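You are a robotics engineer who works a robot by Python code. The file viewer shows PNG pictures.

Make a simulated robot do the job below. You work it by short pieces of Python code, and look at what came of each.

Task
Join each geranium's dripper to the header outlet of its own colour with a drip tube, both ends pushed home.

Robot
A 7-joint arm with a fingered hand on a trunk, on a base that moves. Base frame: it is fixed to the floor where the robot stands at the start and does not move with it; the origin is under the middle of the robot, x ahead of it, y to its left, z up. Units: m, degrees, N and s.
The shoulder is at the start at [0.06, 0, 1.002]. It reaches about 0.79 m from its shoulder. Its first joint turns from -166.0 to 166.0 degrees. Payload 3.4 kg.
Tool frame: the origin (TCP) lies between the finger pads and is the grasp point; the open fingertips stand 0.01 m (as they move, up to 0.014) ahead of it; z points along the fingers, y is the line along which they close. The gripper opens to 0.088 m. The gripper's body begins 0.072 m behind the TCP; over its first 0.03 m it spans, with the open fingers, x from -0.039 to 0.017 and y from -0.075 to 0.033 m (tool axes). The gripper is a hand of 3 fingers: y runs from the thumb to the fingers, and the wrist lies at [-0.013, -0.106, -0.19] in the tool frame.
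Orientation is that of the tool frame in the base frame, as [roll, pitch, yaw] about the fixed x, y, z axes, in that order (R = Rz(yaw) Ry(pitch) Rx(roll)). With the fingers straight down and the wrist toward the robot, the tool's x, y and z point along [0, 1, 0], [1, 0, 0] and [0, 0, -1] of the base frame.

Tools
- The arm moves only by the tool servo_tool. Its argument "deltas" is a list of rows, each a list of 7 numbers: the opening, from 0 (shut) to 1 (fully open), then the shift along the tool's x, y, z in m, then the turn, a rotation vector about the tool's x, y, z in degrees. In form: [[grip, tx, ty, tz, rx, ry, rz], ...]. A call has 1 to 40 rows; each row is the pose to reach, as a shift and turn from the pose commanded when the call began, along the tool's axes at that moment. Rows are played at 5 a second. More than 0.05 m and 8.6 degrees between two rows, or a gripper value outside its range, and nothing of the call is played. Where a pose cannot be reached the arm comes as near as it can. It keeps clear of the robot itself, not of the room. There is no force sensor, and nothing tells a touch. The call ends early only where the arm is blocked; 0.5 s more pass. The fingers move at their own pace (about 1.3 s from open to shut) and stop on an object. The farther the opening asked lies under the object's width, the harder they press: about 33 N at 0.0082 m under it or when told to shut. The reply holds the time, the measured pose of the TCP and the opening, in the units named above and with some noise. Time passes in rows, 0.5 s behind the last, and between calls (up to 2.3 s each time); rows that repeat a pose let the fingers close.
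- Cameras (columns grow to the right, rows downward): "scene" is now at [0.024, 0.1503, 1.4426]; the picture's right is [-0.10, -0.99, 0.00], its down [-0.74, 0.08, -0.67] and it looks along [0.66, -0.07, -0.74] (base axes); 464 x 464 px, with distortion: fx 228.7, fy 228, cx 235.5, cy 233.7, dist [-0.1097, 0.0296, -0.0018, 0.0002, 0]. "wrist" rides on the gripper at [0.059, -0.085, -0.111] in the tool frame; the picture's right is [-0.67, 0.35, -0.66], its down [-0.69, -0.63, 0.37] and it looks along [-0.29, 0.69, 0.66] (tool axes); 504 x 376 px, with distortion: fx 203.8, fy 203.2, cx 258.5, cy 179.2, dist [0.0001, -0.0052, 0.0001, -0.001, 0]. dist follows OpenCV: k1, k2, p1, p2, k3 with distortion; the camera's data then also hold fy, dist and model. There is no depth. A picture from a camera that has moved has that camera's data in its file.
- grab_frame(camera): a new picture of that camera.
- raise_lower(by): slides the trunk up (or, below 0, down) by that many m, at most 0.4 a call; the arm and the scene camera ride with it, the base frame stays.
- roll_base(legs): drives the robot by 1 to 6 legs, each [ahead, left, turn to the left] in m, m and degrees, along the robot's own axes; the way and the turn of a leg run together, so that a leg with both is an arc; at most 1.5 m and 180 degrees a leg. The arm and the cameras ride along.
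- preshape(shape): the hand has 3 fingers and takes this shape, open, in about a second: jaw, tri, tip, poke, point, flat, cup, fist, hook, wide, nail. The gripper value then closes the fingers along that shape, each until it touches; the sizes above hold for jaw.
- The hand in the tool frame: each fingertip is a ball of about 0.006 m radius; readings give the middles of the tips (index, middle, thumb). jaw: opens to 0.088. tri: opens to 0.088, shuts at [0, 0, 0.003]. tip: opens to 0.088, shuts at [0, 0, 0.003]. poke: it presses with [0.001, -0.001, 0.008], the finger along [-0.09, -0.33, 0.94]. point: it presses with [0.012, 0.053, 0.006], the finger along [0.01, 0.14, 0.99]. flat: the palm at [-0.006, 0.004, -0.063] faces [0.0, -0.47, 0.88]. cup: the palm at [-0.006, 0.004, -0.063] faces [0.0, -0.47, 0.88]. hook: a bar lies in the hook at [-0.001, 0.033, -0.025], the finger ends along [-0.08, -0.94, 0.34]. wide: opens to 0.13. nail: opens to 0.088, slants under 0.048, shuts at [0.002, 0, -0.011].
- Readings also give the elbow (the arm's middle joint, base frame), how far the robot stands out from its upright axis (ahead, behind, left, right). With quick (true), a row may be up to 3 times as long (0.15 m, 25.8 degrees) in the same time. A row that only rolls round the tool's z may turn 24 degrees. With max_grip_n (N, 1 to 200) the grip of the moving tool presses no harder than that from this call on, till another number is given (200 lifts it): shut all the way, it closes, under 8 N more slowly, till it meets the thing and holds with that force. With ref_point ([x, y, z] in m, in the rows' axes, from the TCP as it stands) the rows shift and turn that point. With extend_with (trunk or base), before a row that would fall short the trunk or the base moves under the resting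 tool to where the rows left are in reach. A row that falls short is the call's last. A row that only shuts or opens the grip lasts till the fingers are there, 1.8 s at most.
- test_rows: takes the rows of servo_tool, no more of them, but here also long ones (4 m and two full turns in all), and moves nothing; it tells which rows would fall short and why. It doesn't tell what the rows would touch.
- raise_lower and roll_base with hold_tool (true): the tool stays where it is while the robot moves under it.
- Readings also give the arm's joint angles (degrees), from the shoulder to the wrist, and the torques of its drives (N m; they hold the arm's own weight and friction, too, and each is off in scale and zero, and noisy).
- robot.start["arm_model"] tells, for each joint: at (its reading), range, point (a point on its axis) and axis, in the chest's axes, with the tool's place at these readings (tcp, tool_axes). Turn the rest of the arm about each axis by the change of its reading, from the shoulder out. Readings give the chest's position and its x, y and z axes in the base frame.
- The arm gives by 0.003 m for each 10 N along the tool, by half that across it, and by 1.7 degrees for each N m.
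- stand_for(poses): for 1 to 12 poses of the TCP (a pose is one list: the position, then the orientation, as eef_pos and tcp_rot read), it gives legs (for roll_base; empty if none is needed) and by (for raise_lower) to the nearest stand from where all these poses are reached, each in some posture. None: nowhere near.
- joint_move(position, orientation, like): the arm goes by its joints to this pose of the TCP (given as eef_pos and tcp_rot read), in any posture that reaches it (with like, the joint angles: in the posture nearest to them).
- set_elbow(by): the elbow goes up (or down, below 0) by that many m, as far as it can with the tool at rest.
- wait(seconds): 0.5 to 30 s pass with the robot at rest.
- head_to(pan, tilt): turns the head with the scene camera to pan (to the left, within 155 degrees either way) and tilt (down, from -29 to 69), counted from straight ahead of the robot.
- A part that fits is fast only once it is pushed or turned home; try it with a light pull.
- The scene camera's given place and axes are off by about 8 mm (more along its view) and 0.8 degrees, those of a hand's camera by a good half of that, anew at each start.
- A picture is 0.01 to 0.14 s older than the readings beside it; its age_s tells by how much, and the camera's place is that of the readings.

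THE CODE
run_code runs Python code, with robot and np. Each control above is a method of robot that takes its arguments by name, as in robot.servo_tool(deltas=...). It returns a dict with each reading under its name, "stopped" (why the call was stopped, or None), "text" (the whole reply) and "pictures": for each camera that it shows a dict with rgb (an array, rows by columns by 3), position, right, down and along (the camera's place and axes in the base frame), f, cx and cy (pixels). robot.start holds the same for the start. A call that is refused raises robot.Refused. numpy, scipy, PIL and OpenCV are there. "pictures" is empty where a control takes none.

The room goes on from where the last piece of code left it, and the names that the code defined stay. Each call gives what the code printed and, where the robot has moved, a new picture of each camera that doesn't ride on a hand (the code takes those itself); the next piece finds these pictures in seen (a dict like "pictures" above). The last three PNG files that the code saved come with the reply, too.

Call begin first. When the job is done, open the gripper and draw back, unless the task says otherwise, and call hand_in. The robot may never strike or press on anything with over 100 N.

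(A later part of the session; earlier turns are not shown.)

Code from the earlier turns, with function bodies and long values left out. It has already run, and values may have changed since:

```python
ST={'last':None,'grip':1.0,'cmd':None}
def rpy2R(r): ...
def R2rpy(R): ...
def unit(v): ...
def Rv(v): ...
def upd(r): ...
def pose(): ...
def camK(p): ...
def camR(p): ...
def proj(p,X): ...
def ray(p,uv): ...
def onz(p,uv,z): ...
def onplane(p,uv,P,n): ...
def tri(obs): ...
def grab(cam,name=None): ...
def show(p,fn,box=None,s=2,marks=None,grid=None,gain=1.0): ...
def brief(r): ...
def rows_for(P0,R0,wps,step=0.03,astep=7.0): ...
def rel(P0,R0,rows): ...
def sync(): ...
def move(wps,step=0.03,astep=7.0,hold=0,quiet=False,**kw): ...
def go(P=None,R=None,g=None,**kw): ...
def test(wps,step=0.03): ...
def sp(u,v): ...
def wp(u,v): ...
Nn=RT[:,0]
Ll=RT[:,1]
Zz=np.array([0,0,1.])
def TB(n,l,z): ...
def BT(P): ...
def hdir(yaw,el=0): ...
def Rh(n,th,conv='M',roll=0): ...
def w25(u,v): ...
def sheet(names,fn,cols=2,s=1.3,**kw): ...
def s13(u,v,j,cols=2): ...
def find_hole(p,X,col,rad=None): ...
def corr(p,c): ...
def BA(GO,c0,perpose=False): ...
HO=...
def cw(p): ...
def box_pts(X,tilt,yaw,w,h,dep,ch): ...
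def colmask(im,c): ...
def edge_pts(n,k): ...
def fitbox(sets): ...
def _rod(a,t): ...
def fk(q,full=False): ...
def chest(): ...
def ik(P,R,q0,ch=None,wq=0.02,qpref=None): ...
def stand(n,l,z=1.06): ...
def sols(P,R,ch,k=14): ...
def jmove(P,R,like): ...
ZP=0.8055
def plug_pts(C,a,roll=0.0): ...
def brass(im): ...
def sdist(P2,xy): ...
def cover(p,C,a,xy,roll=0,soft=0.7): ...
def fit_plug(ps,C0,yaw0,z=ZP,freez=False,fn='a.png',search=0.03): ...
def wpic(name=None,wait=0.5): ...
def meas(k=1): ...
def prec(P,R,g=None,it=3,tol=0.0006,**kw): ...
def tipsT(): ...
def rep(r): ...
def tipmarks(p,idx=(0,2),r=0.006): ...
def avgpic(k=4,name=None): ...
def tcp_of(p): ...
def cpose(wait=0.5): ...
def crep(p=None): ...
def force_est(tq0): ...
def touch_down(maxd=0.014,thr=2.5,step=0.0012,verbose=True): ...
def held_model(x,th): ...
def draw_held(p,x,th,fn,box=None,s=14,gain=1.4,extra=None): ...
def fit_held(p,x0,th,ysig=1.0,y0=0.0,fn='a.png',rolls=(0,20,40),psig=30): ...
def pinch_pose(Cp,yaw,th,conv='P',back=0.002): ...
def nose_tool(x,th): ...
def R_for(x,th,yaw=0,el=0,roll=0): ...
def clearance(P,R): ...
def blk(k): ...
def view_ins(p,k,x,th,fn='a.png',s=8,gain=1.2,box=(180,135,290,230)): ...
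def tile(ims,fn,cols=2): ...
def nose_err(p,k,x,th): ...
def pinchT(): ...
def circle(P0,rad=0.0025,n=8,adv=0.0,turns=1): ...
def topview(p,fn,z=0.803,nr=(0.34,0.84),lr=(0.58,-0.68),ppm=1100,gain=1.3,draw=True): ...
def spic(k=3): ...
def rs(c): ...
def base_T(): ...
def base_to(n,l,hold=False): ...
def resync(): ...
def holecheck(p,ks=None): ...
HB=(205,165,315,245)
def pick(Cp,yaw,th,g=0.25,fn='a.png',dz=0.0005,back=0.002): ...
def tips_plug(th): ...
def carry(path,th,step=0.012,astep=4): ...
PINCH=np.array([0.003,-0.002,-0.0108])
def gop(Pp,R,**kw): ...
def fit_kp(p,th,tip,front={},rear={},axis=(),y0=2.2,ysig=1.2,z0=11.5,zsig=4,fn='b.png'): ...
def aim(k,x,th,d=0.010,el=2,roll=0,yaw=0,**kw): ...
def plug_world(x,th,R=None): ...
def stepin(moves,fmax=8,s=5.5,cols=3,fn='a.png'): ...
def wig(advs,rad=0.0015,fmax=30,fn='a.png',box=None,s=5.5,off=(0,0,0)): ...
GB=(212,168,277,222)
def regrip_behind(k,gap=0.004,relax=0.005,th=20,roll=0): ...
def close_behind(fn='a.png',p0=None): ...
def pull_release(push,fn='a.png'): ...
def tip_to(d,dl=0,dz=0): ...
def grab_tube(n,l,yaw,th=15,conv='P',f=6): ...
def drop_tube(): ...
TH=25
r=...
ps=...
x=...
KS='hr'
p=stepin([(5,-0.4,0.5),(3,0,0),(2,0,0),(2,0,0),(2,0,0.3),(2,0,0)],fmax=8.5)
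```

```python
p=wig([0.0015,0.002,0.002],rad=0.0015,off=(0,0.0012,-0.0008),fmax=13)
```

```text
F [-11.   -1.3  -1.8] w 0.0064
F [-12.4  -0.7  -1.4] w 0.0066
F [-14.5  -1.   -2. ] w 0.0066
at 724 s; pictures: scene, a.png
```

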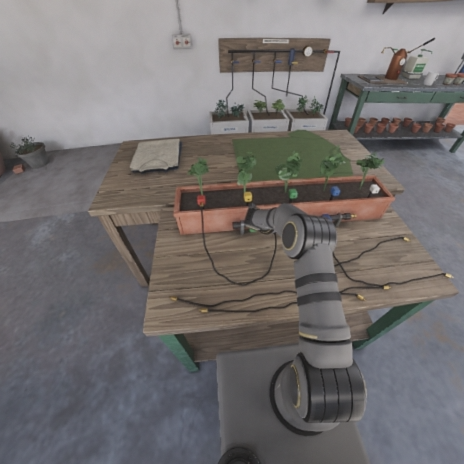

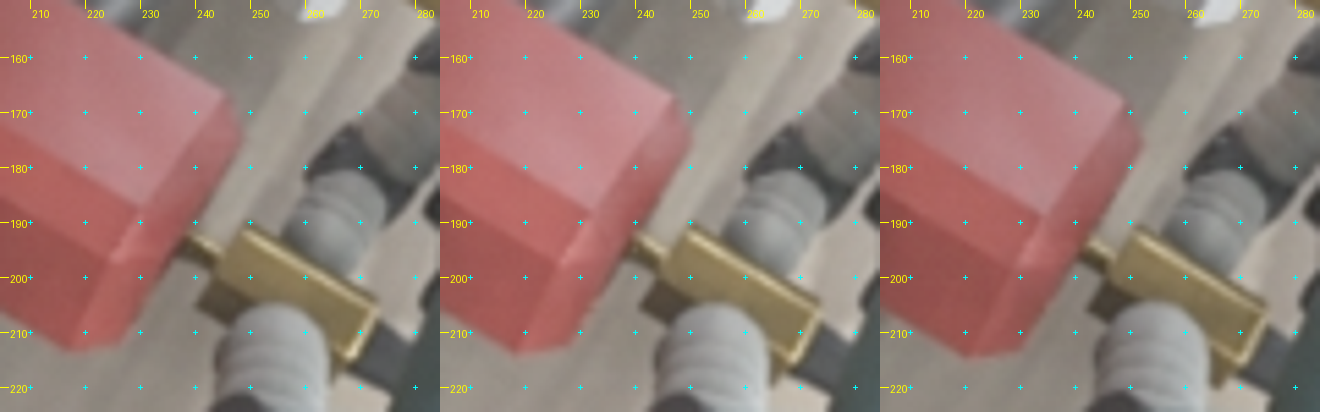

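```python
p=regrip_behind(KS,relax=0.006); close_behind(p0=p)
p=wig([0.002,0.003,0.002],rad=0.0025,fmax=21,fn='b.png',box=GB,s=6.5)
```

```text
relaxed [-1.7 -1.4 -2.2]
[0.7148 0.0365 0.848 ]
[-0.9 -0.3  0.4] 0.0015
[-14.9  -1.   -1.7] 0.0015
F [-13.8  -1.4  -2.2] w 0.0015
F [-13.8  -0.4  -0. ] w 0.0021
F [-21.   -0.9  -0.4] w 0.0022
at 746 s; pictures: scene, a.png, b.png
```

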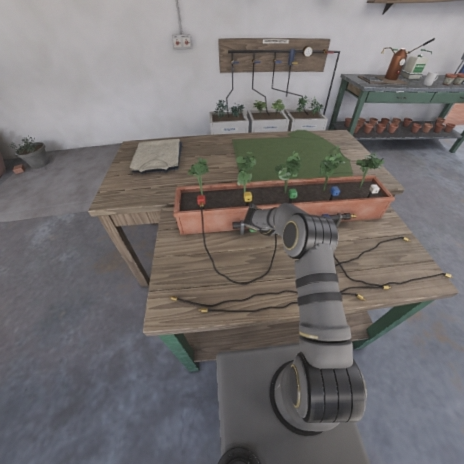

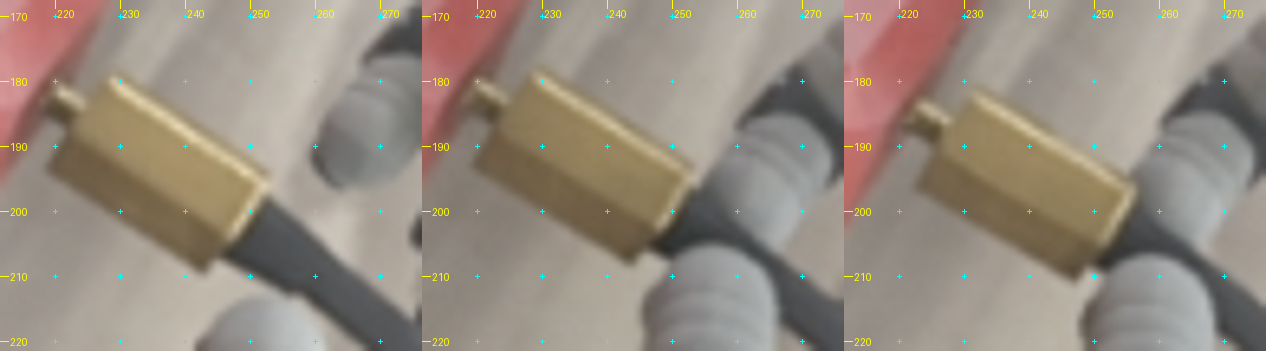

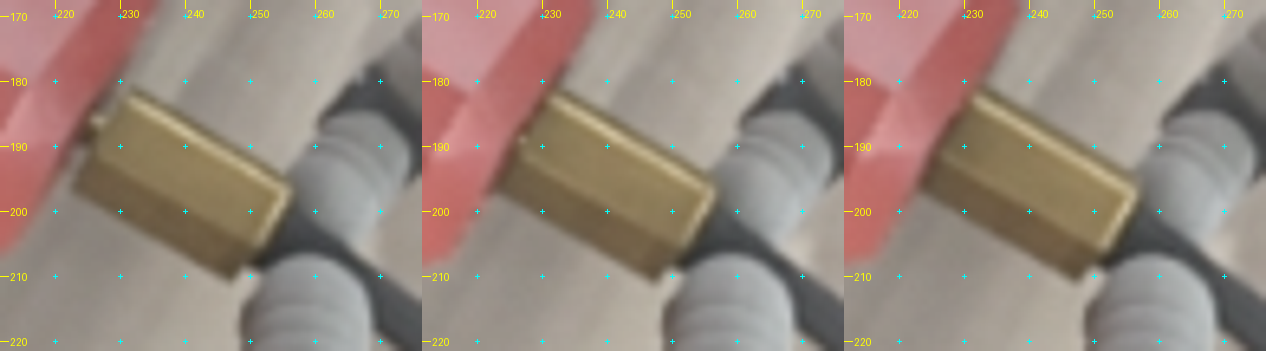

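```python
p=wig([0.0018],rad=0.002,fn='b.png',box=GB,s=6.5)
p=pull_release(0)
r=go(ST['cmd'][0]+TB(-0.01,0,0.05),step=0.008,quiet=True)
r=go(TB(0.60,0.0,0.98),Rh(hdir(-30),25,'P'),0.25)
base_to(0.06,-0.10)
r=go(TB(0.46,-0.16,0.93),Rh(hdir(-100),20,'P')); p=wpic(); show(p,'b.png',s=1.8); topview(p,'c.png',nr=(0.36,0.62),lr=(0.0,-0.6),ppm=2200)
```

```text
F [-28.2   1.3  -0.1] w 0.0025
neutral [-0.7 -1.7  0.8]
pull [ 6.6 -2.1  1.6]
t 758.7 P [0.5934 0.0831 0.9793] rpy [180.0, -24.9, -21.8] err mm [-0.5 -2.5 -0.7] deg [ 0.   0.1 -0. ] w 0.0225 q [12.9, 29.0, 20.7, 101.2, 122.7, -71.6, -16.2]
base (array([ 0.064 , -0.1011]), -0.09999999999999964) None q [13.0, 29.0, 20.6, 101.2, 122.6, -71.6, -16.2]
t 763.9 P [ 0.4789 -0.0934  0.9287] rpy [179.9, -20.1, -91.7] err mm [ 0.8 -0.6 -1.3] deg [-0.1  0.1  0.1] w 0.0225 q [16.1, 42.9, 20.8, 88.3, 159.6, -93.5, 28.2]
at 764 s; pictures: scene, a.png, b.png, c.png
```

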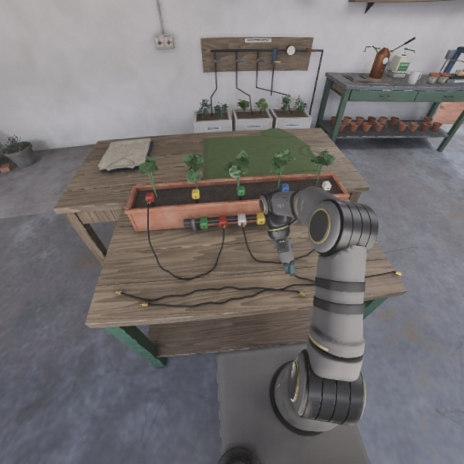

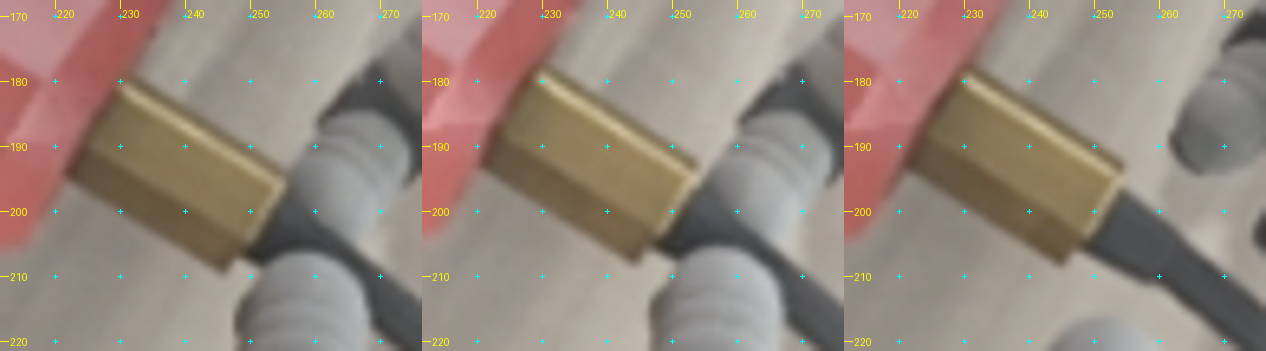

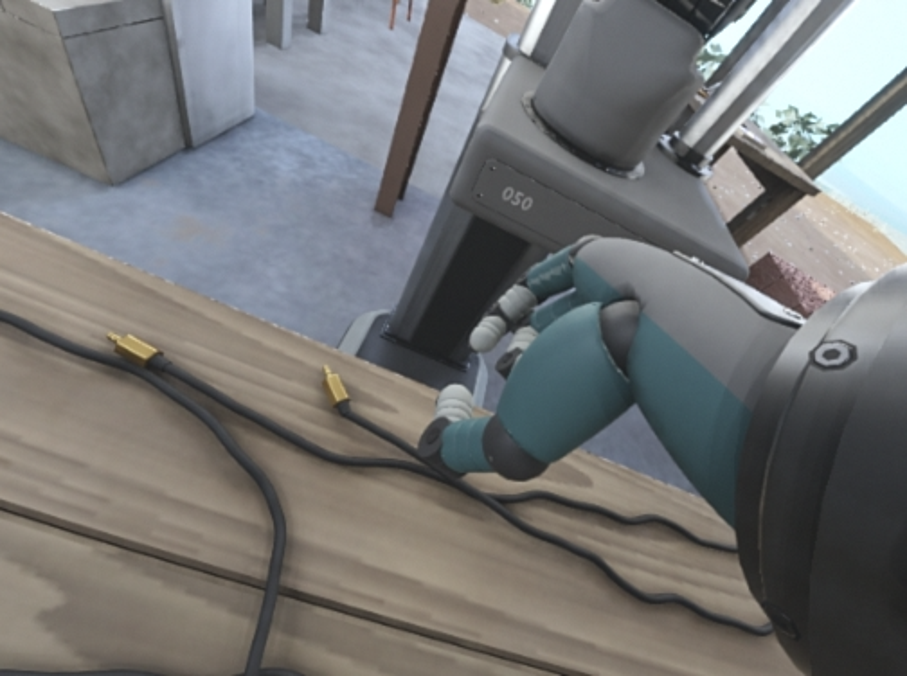

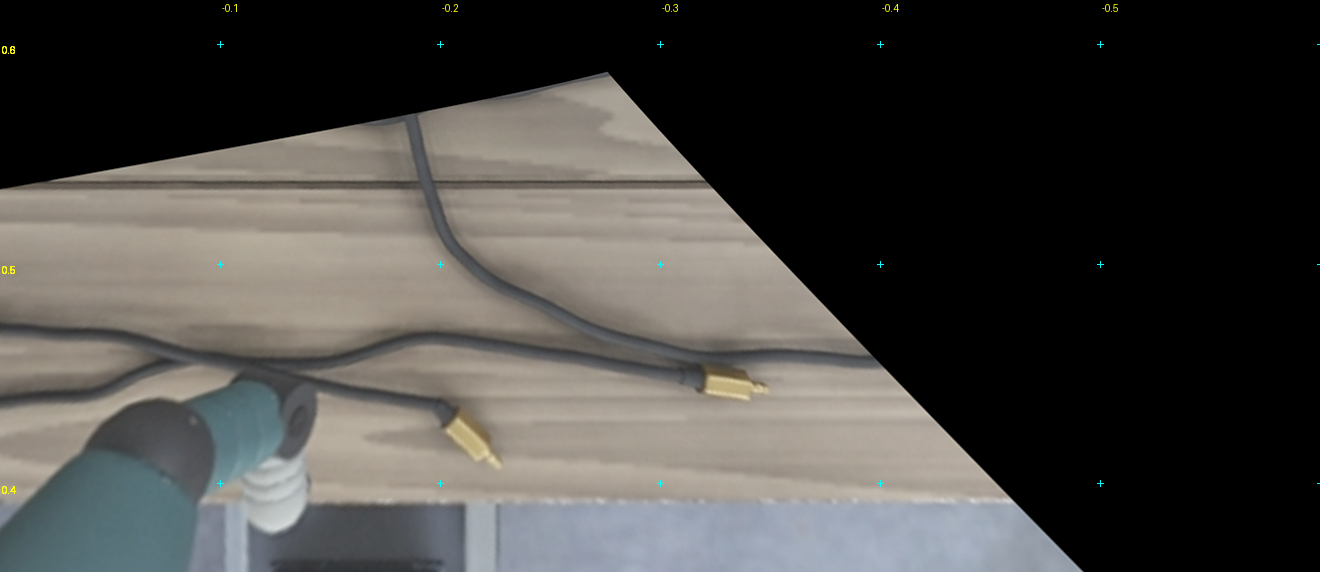

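```python
Cp,yaw=fit_plug(p,TB(0.423,-0.213,ZP),-135,fn=None)
r=go(Cp-hdir(yaw)*0.035+Zz*0.04,Rh(hdir(yaw),TH,'P'),0.24); p=wpic(); Cp,yaw=fit_plug(p,Cp,yaw,fn='b.png')
p=pick(Cp,yaw,TH,g=0.24,back=0.003,dz=0.001); tips_plug(TH)
```

```text
plug [ 0.4236 -0.2129  0.8055] yaw -133.6 cost 6.4
t 765.9 P [ 0.4709 -0.1208  0.8449] rpy [179.7, -25.2, -125.2] err mm [ 1.   1.  -0.6] deg [-0.   0.3  0.1] w 0.0211 q [33.6, 63.1, 32.8, 78.4, 157.6, -91.2, 56.3]
plug [ 0.424  -0.2108  0.8055] yaw -133.3 cost 6.7
cmd [ 423.4 -210.   800.7] cam-cmd [ 0.3 -0.1 -2. ] [-0.03  0.23 -0.15] read-cmd [ 1.3 -0.5  0.9] w 0.0211 tq [0.53, -13.31, 4.51, -2.36, 0.09, -0.42, 0.03]
cmd [ 423.4 -210.   795.7] cam-cmd [ 1.5 -0.1 -0.9] [-0.01  0.14 -0.15] read-cmd [ 1.9 -1.9  1. ] w 0.0211 tq [0.28, -12.94, 4.26, -1.74, 0.13, -0.11, -0.01]
[ 423.4 -210.   795.7] [ 425.3 -211.9  796.7] [[415.0, -198.7, 807.1], [440.6, -222.2, 807.8]] [[2.1, 16.6, -10.5], [2.0, -18.1, -11.4]] 0.0211 [-12.94, -1.74]
F [ 0.2 -0.5  1.7]
[ 423.4 -210.   795.7] [ 425.2 -212.   796.3] [[419.9, -204.9, 806.9], [437.7, -218.8, 807.5]] [[3.1, 8.8, -10.2], [1.5, -13.7, -11.7]] 0.0096 [-13.43, -2.6]
[ 423.4 -210.   798.7] [ 425.  -212.5  798.3] [[419.7, -205.4, 808.9], [436.4, -218.9, 810.6]] [[3.1, 8.8, -10.2], [2.4, -12.6, -12.5]] 0.0091 [-14.33, -2.61]
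tips (nose,left,up) [[-1.5, -8.8, 10.6], [-3.1, 12.6, 12.3]] mid [-2.3  1.9 11.4]
at 773 s; pictures: scene, b.png, a.png, c.png
```

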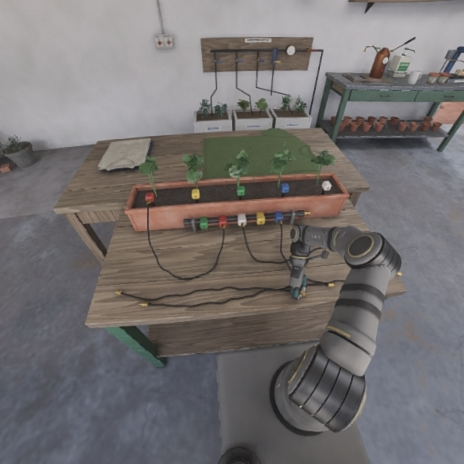

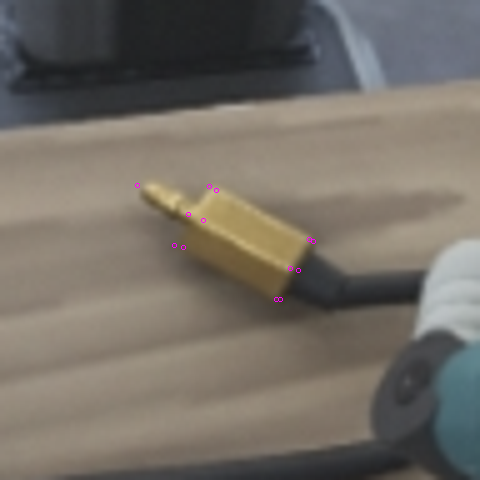

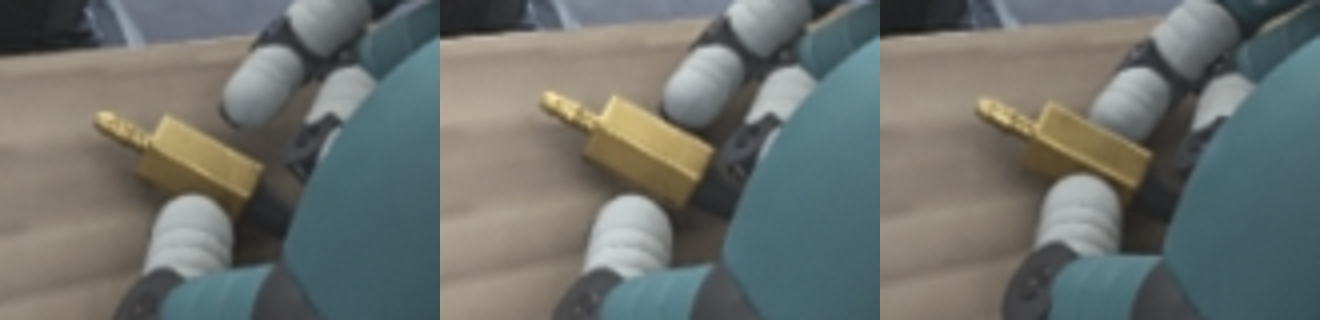

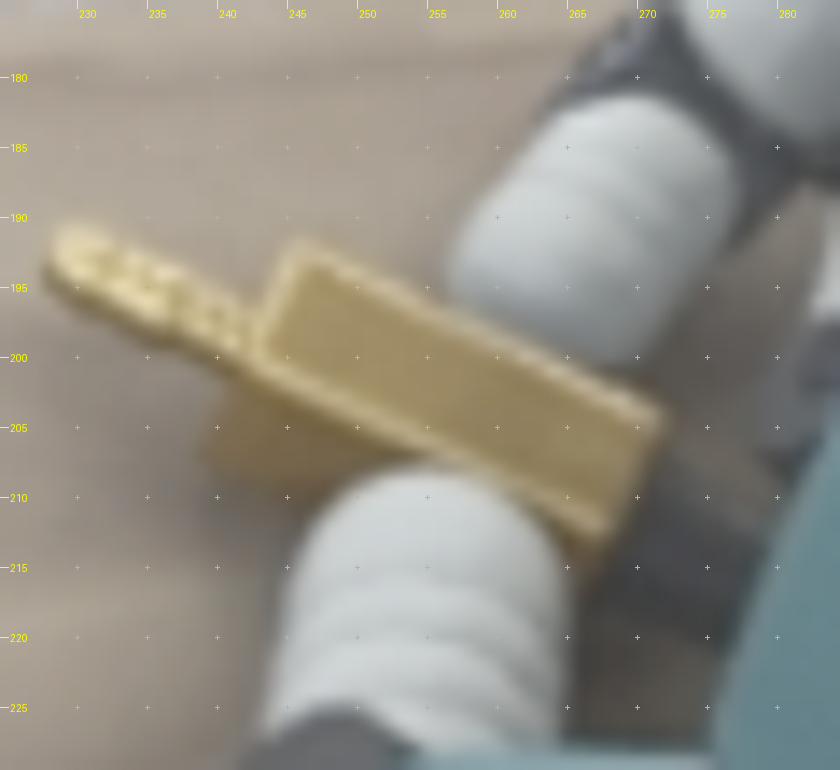

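```python
ps=[]
for f in (12,17):
    r=go(g=0.0,hold=4,quiet=True,max_grip_n=f); ps.append(wpic()); print(r['width'])
if r['width']>0.002:
    ps+=carry([(0.43,-0.205,0.83,-115),(0.52,-0.17,0.84,-60)],TH)
    base_to(0.105,-0.06,hold=True)
    ps+=carry([(0.61,-0.135,0.84,-25),(0.693,-0.121,0.838,0)],TH)
tile([show(q,None,box=HB,s=4) for q in ps],'a.png',cols=3)
p=avgpic(); holecheck(p,['hy']); tips_plug(TH); show(p,'c.png',box=(225,175,285,230),s=14,gain=1.5,grid=5)
```

```text
0.0077
0.0061
(0.43, -0.205, 0.83, -115) 0.0061 [ 39.  65.  42.  87. 139. -91.  51.]
(0.52, -0.17, 0.84, -60) 0.0059 [ 24.  64.  43.  88. 113. -92.  22.]
base (array([ 0.1 , -0.06]), 0.3000000000000007) None q [32.2, 58.0, 42.0, 101.1, 111.3, -85.8, 23.9]
(0.61, -0.135, 0.84, -25) 0.0058 [ 25.  58.  41.  99.  94. -77.   3.]
(0.693, -0.121, 0.838, 0) 0.0058 [ 25.  61.  40.  90.  81. -64. -16.]
hy [0.8 0.4]; 
tips (nose,left,up) [[-2.4, -7.3, 10.8], [-2.8, 12.5, 10.4]] mid [-2.6  2.6 10.6]
at 788 s; pictures: scene, a.png, c.png
```

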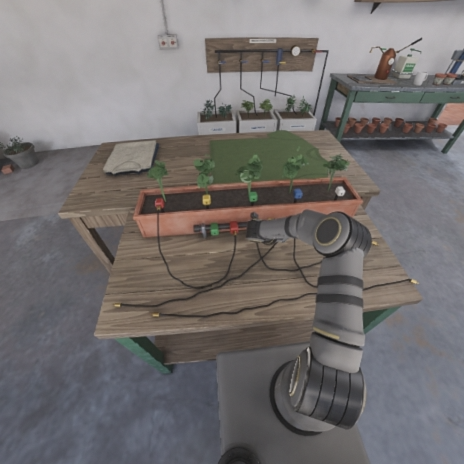

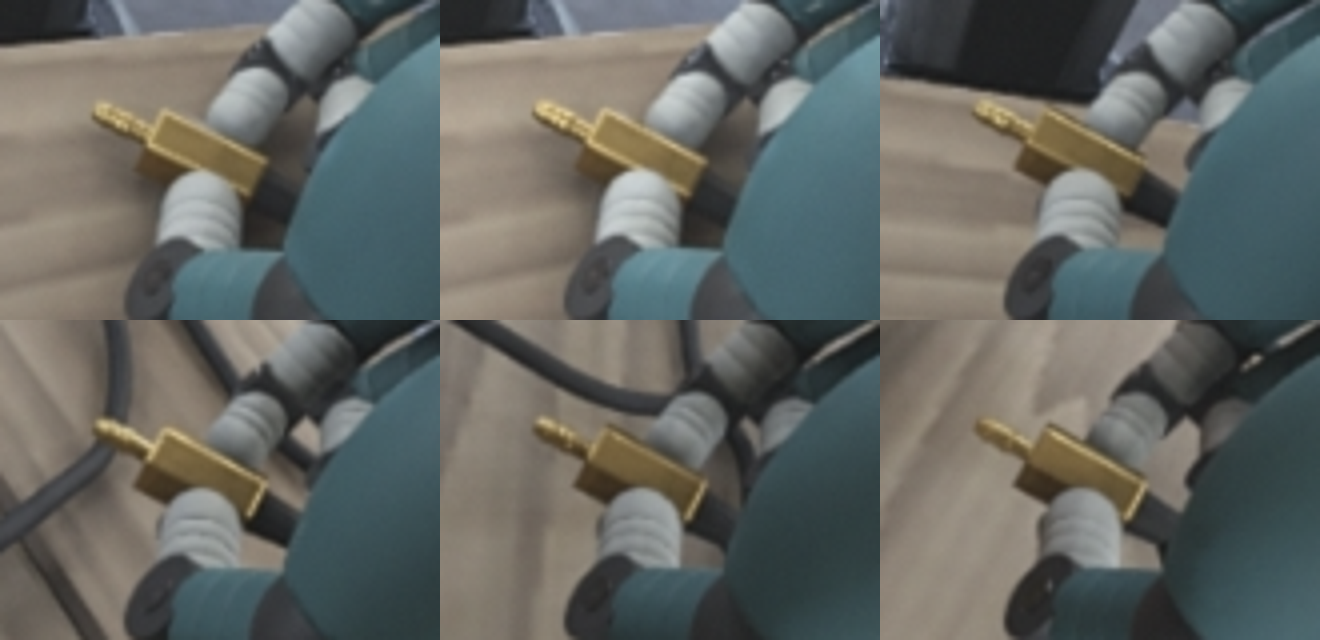

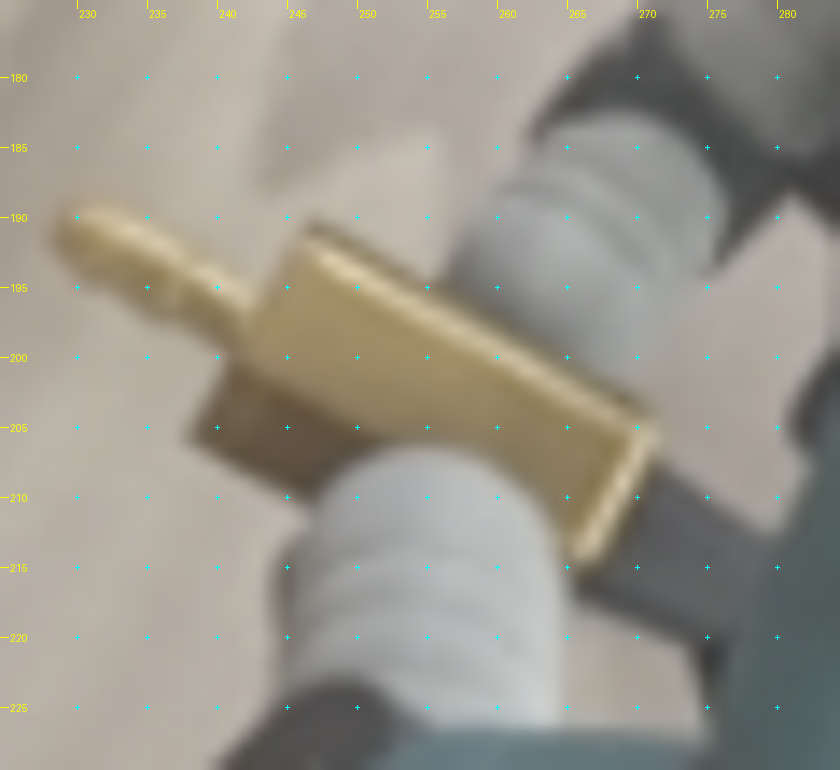

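```python
x=fit_kp(p,TH,tip=(228.8,190.5),front={0:(247,190.1),1:(246.3,191.3),2:(241.7,199.7),3:(237.8,205.8)},rear={0:(271,203.3),1:(271.5,205.3),2:(266.8,214.7)},axis=[(241.5,197.3),(273,215)],y0=1.9,z0=11.0,zsig=2,fn=None)
KS='hy'
p=aim(KS,x,TH,el=max(1,x[4]-6),d=0.008); plug_world(x,TH)
```

```text
held [  1.2   2.   10.3   1.3   3.5 -19.9] sd [0.2 0.7 0.9 1.5 2.  2.4] cost 2.2
{'cam': [0.746, -0.034, 0.965], 'wrist': [0.652, -0.015, 1.01], 'body': [0.718, -0.102, 0.924]}
cmd [ 715.3 -122.5  839.4] cam-cmd [-1.4 -0.  -0.2] [0.03 0.06 0.  ] read-cmd [ 0.5  0.4 -1.6] w 0.0066 tq [0.49, -15.09, 4.55, -4.2, -0.52, -0.25, 0.01]
nose err [-9.4 -0.  -0.2] [22.0, 65.6, 40.0, 79.7, 85.1, -66.5, -24.5]
plug yaw, pitch [0. 1.] cmd nose err [-8.  0.  0.]
at 791 s; pictures: scene, a.png
```

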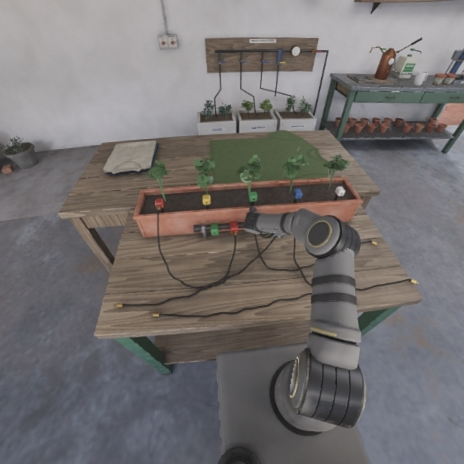

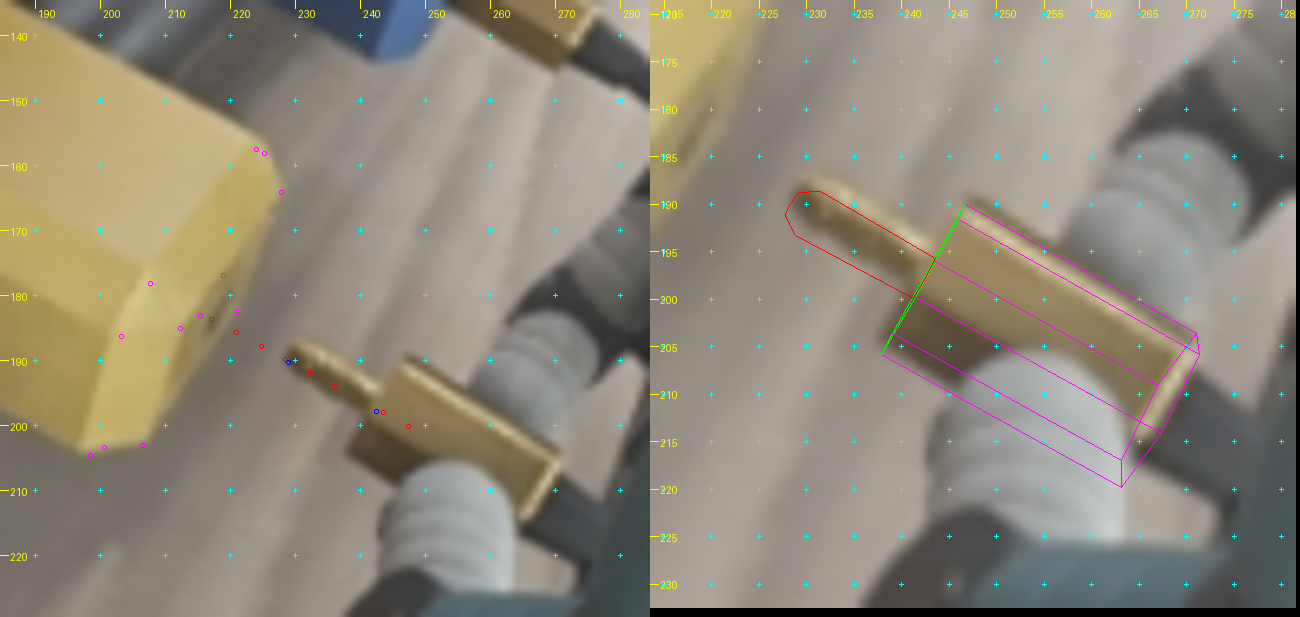

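```python
ST['tq0']=ST['last']['joint torques']
p=stepin([(5,0.5,-0.7),(3,0,0),(2,0,0),(2,0,0),(2,0,0.3),(2,0,0)],fmax=8.5)
```

```text
(5, 0.5, -0.7) nose [-4.2  0.6 -0.5] F [-0.1  0.2 -0.7] w 0.0072
(3, 0, 0) nose [-0.5  1.7 -0.2] F [-0.2  0.1 -0.6] w 0.0058
(2, 0, 0) nose [-0.1  1.5 -0.7] F [-0.8  0.1 -0.5] w 0.0058
(2, 0, 0) nose [ 1.7  1.5 -0.3] F [-5.8  0.7 -0.7] w 0.0063
(2, 0, 0.3) nose [1.7 1.7 1.1] F [-8.9  0.3 -1.4] w 0.006
at 798 s; pictures: scene, a.png
```

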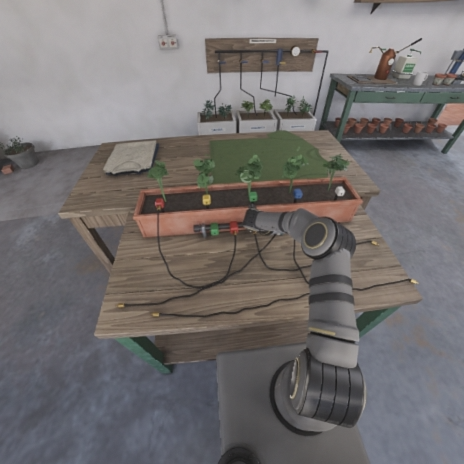

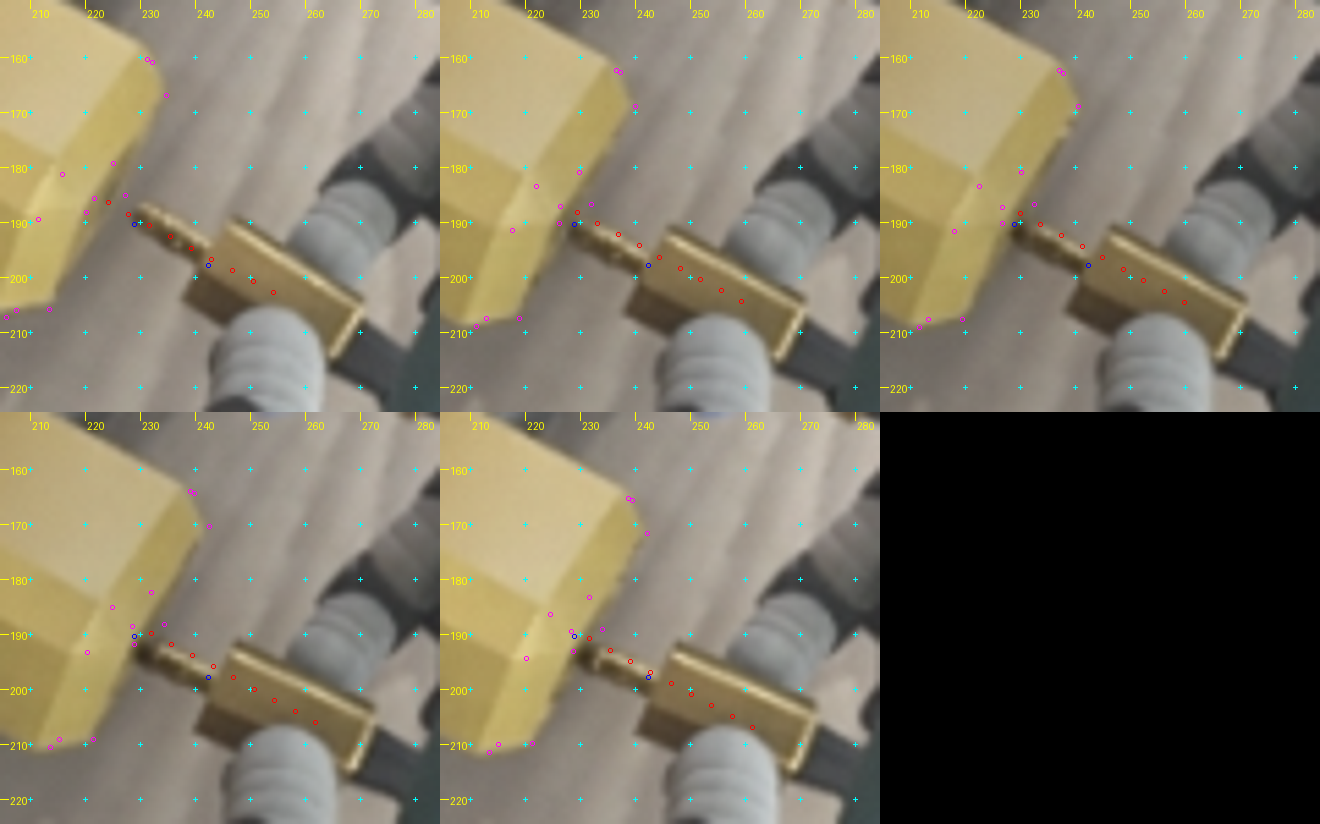

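```python
r=go(ST['cmd'][0]+TB(-0.008,-0.0008,0.0005),step=0.002,quiet=True); upd(robot.wait(seconds=0.5)); p=avgpic(); print(nose_err(p,KS,x,TH),force_est(ST['tq0']))
view_ins(p,KS,x,TH,'a.png',s=13,box=(205,165,280,222),gain=1.4)
```

```text
[-3.6 -0.4  0.1] [-0.2399 -0.0272  0.0316]
at 799 s; pictures: scene, a.png
```

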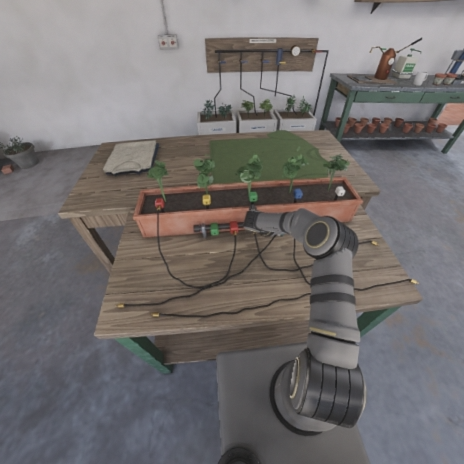

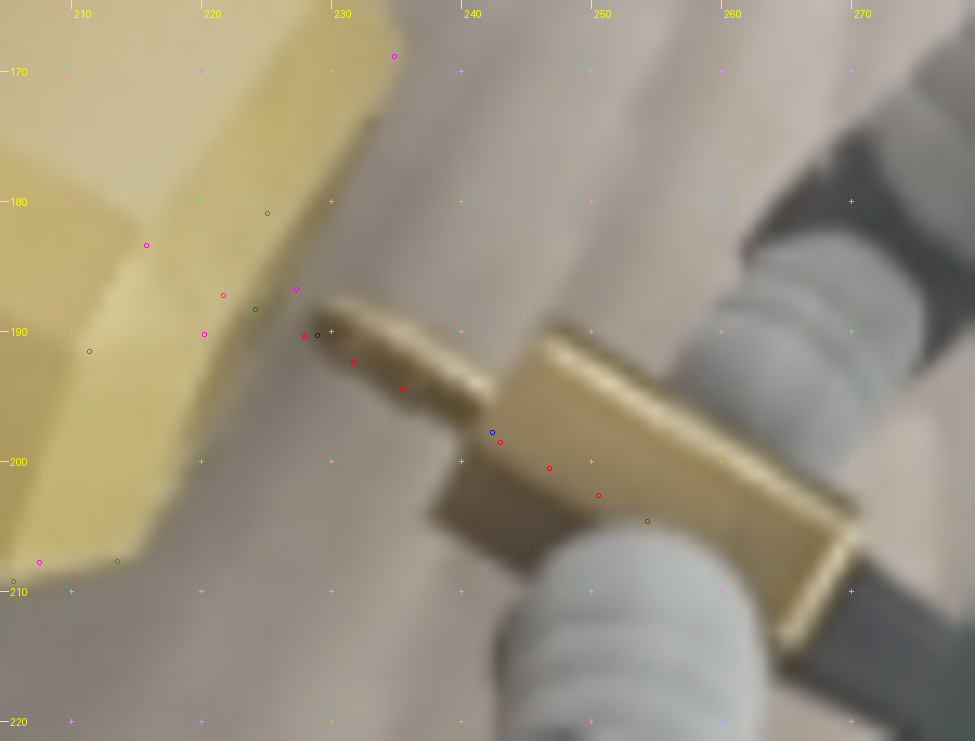

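```python
p=stepin([(3,0,0),(2,0,0),(2,0,0),(2,0,0),(2,0,0),(2,0,0)],fmax=7.5)
```

```text
(3, 0, 0) nose [ 0.3  0.  -0.6] F [-0.5  1.  -0.2] w 0.0055
(2, 0, 0) nose [ 2.1  0.6 -0.9] F [-1.4  1.2  0.5] w 0.0062
(2, 0, 0) nose [3.5 0.3 1. ] F [-2.1  0.8 -0.9] w 0.0067
(2, 0, 0) nose [ 5.4 -0.   0.2] F [-5.   0.9 -0.4] w 0.0057
(2, 0, 0) nose [ 6.3 -0.9  0.2] F [-7.1  0.8 -1.3] w 0.0057
(2, 0, 0) nose [ 7.4 -0.4  0.3] F [-10.4   2.4  -2.4] w 0.006
at 807 s; pictures: scene, a.png
```

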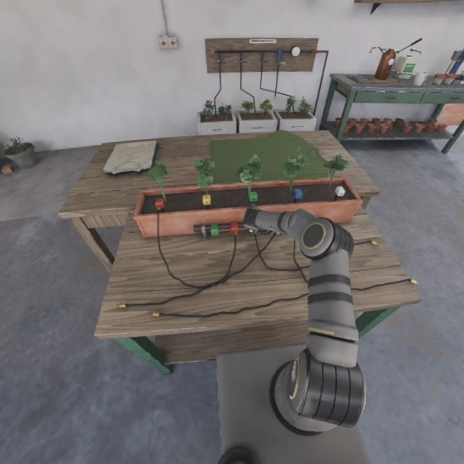

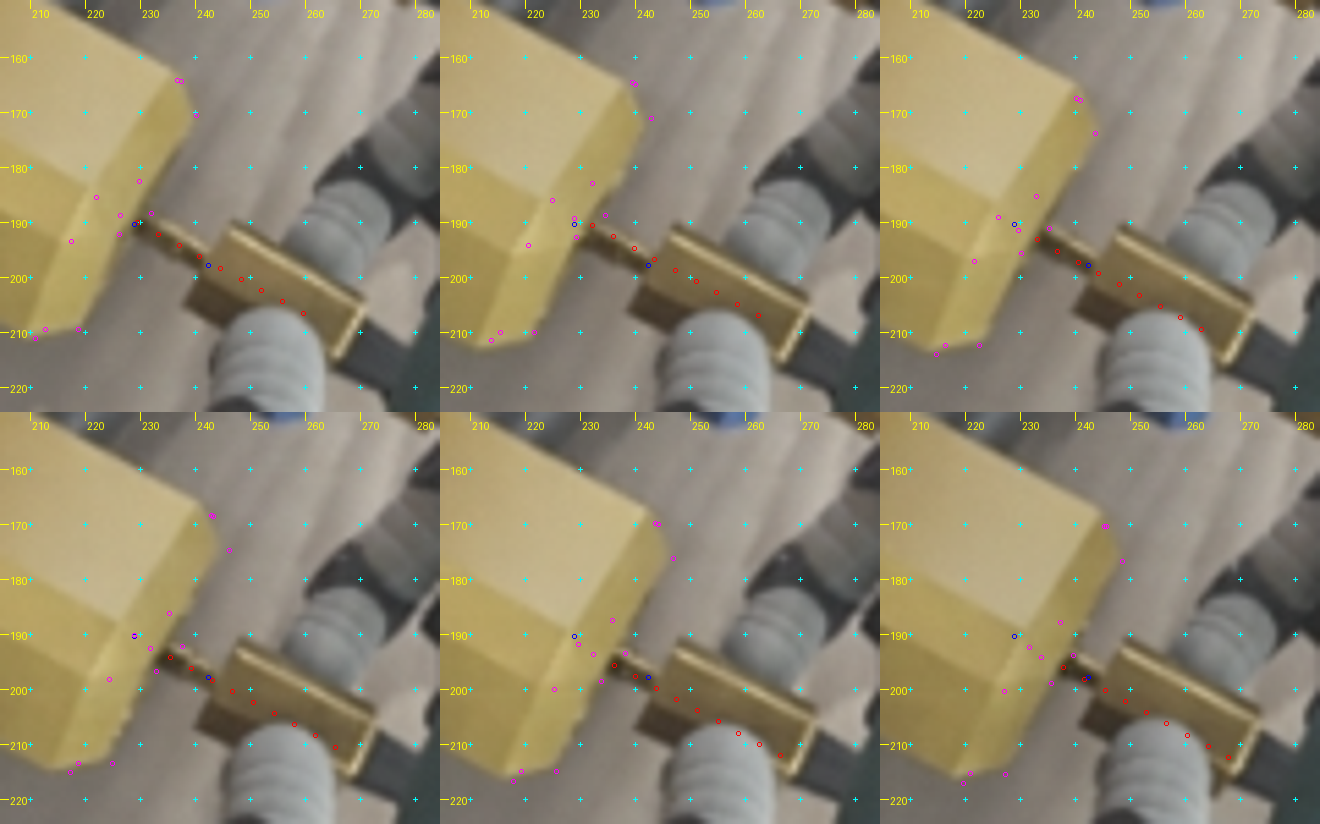

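```python
p=wig([0.0015,0.002],rad=0.0015,off=(0,0.0008,-0.0008),fmax=13,fn='c.png')
p=regrip_behind(KS,relax=0.006); close_behind(p0=p)
p=wig([0.002,0.003,0.002],rad=0.0025,fmax=21,fn='b.png',box=GB,s=6.5)
```

```text
F [-11.1   1.7  -1.5] w 0.0065
F [-11.1   1.2  -2.4] w 0.0066
relaxed [ 0.8  0.5 -1.6]
[ 0.7132 -0.1235  0.849 ]
[-1.2  0.5 -0.7] 0.0033
[-12.4   0.2  -2.5] 0.0036
F [-16.9  -0.4  -2.7] w 0.0033
F [-21.1  -2.1  -2.2] w 0.0035
at 831 s; pictures: scene, c.png, a.png, b.png
```

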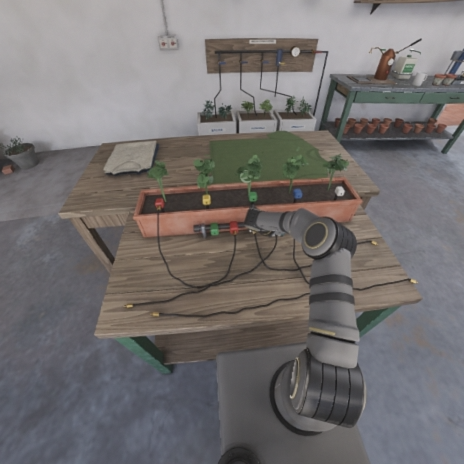

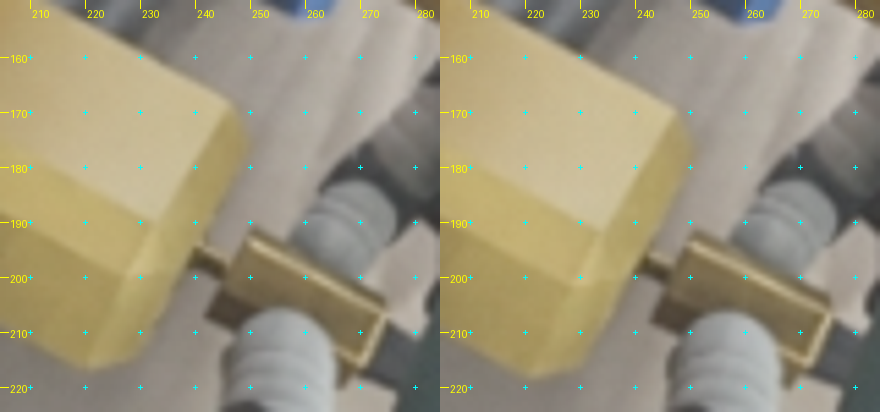

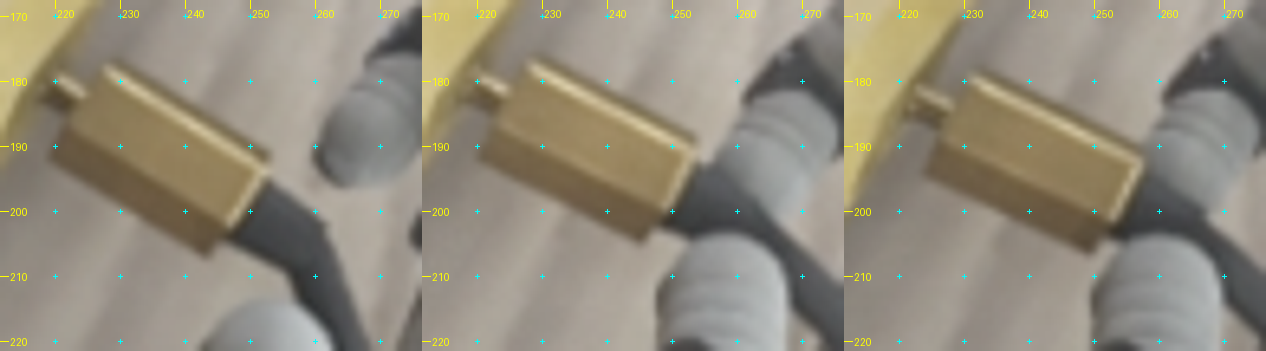

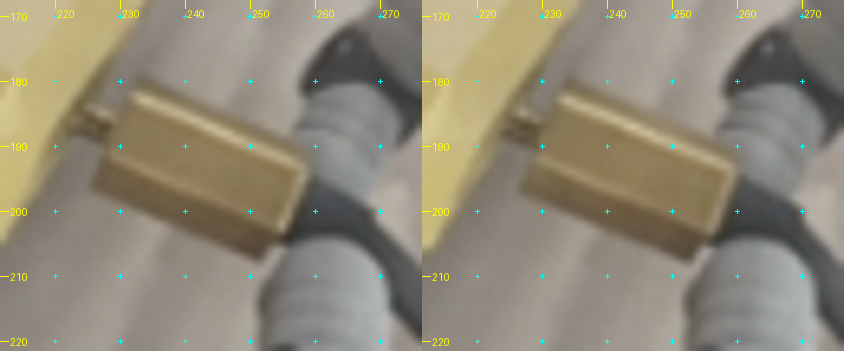

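```python
r=go(ST['cmd'][0]-Nn*0.009,step=0.003,quiet=True); print(force_est(ST['tq0']))
r=go(g=0.24,hold=2,quiet=True)
Rb=Rh(Nn,20,'P'); Pb=HO[KS]-Nn*0.032+Zz*0.0008-Ll*0.001-Rb@PINCH
r=go(Pb,Rb,step=0.003,hold=1,quiet=True); upd(robot.wait(seconds=0.5)); ST['tq0']=ST['last']['joint torques']; p=avgpic(2); print(pinchT())
close_behind(p0=p)
p=wig([0.002],rad=0.003,fmax=21,fn='b.png',box=GB,s=6.5)
```

```text
[-0.5198 -0.8903 -3.2108]
[ 0.7118 -0.1234  0.8516]
[-1.  -0.1 -1.4] 0.0019
[-13.5  -0.1  -1.8] 0.0021
F [-13.7  -0.9  -1.3] w 0.0021
at 844 s; pictures: scene, a.png, b.png
```

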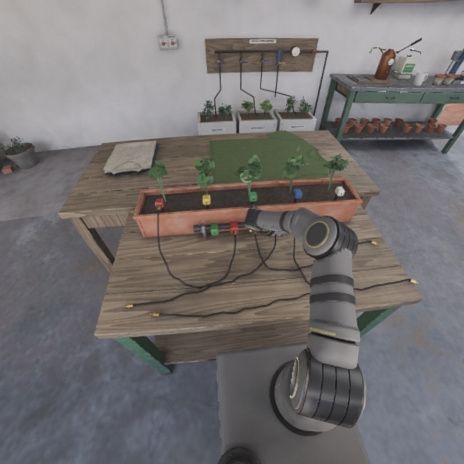

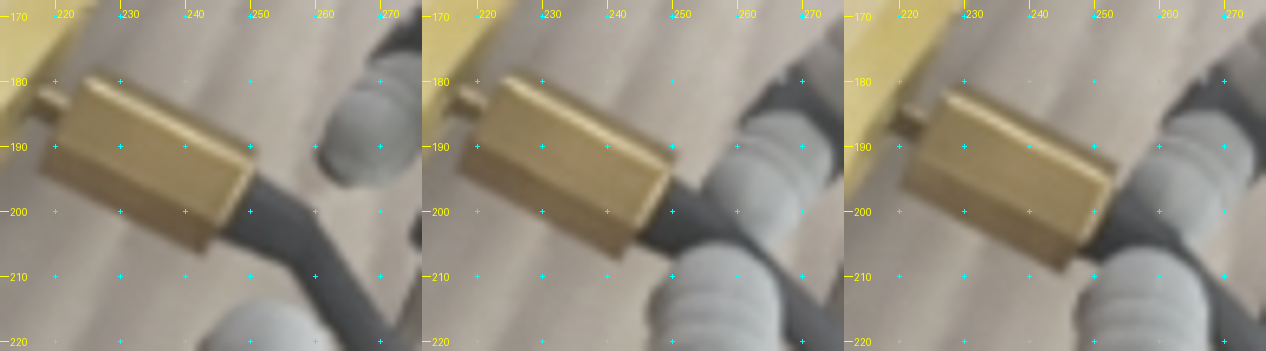

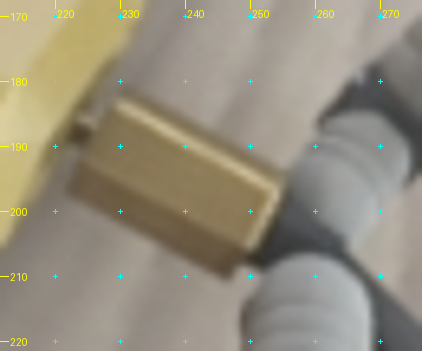

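```python
p=wig([0.002,0.002,0.002],rad=0.003,fmax=25,fn='b.png',box=GB,s=6.5,off=(0,0.0005,-0.0005))
```

```text
F [-11.3  -0.7  -1.8] w 0.0021
F [-17.4  -1.2  -3.6] w 0.0021
F [-21.   -0.9  -3.7] w 0.0022
at 857 s; pictures: scene, b.png
```

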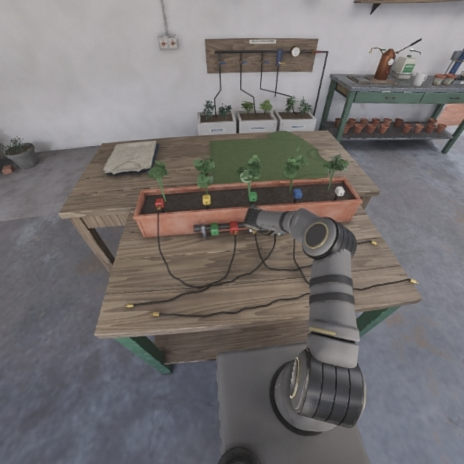

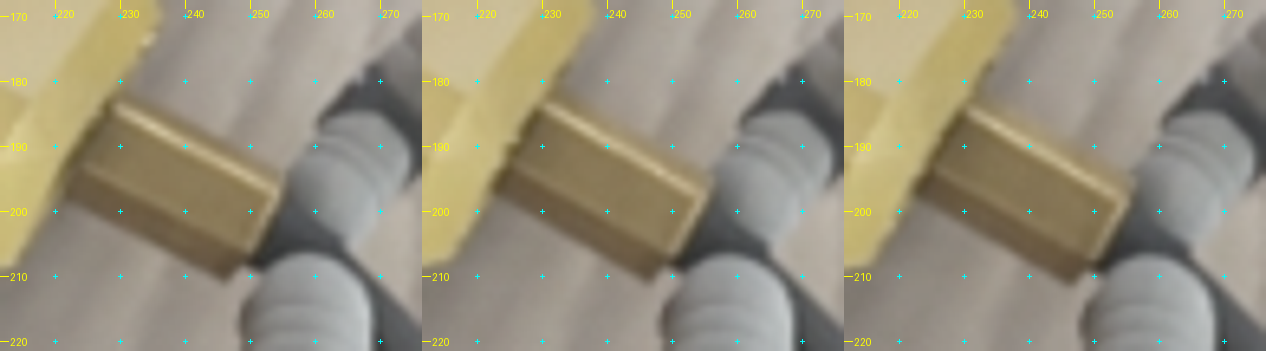

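```python
p=wig([0.002],rad=0.002,fn='b.png',box=GB,s=6.5)
p=pull_release(0)
r=go(ST['cmd'][0]+TB(-0.01,0,0.05),step=0.008,quiet=True)
r=go(TB(0.56,-0.12,1.02),Rh(hdir(10),25,'P'),0.25)
topview(spic(),'c.png')
base_to(0.04,0.10)
r=jmove(TB(0.44,0.27,0.96),Rh(Ll,25,'P'),[-30,20,-5,120,120,25,-85])
r=go(TB(0.44,0.27,0.87),Rh(Ll,25,'P')); p=wpic(); topview(p,'b.png',nr=(0.36,0.66),lr=(0.56,0.0),ppm=2200)
```

```text
F [-27.6   0.7  -1.8] w 0.0027
neutral [-4.2 -1.8 -2.4]
pull [ 4.2 -1.9 -0.2]
t 870.6 P [ 0.5707 -0.0388  1.0194] rpy [180.0, -25.1, 18.4] err mm [-0.7  0.1 -0.6] deg [ 0.  -0.1  0.2] w 0.0225 q [64.1, -0.9, 68.4, 130.6, 118.5, -39.1, -40.9]
base (array([0.0399, 0.1086]), -0.09999999999999964) None q [64.1, -0.8, 68.4, 130.5, 118.6, -39.2, -41.0]
ik [ -27.    1.   -9.  144.  133.   11. -104.] 0.0015402230381008658
{'t': 875.8, 'eef_pos': [0.3969, 0.3296, 0.9608], 'tcp_rot': [-179.9, -24.9, 98.1], 'width': 0.0225, 'stopped': None, 'joint angles': [52.4, 0.4, 70.0, 143.9, 130.8, 10.4, -102.5]}
err [-0.1 -0.4  0.8] [-0.1  0.1 -0.1]
t 877.3 P [0.3992 0.329  0.8707] rpy [179.9, -25.0, 98.4] err mm [ 2.2 -1.   0.7] deg [ 0.  -0.1  0.2] w 0.0225 q [-12.7, 21.9, 4.3, 142.2, 163.4, 27.9, -138.0]
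at 878 s; pictures: scene, a.png, c.png, b.png
```

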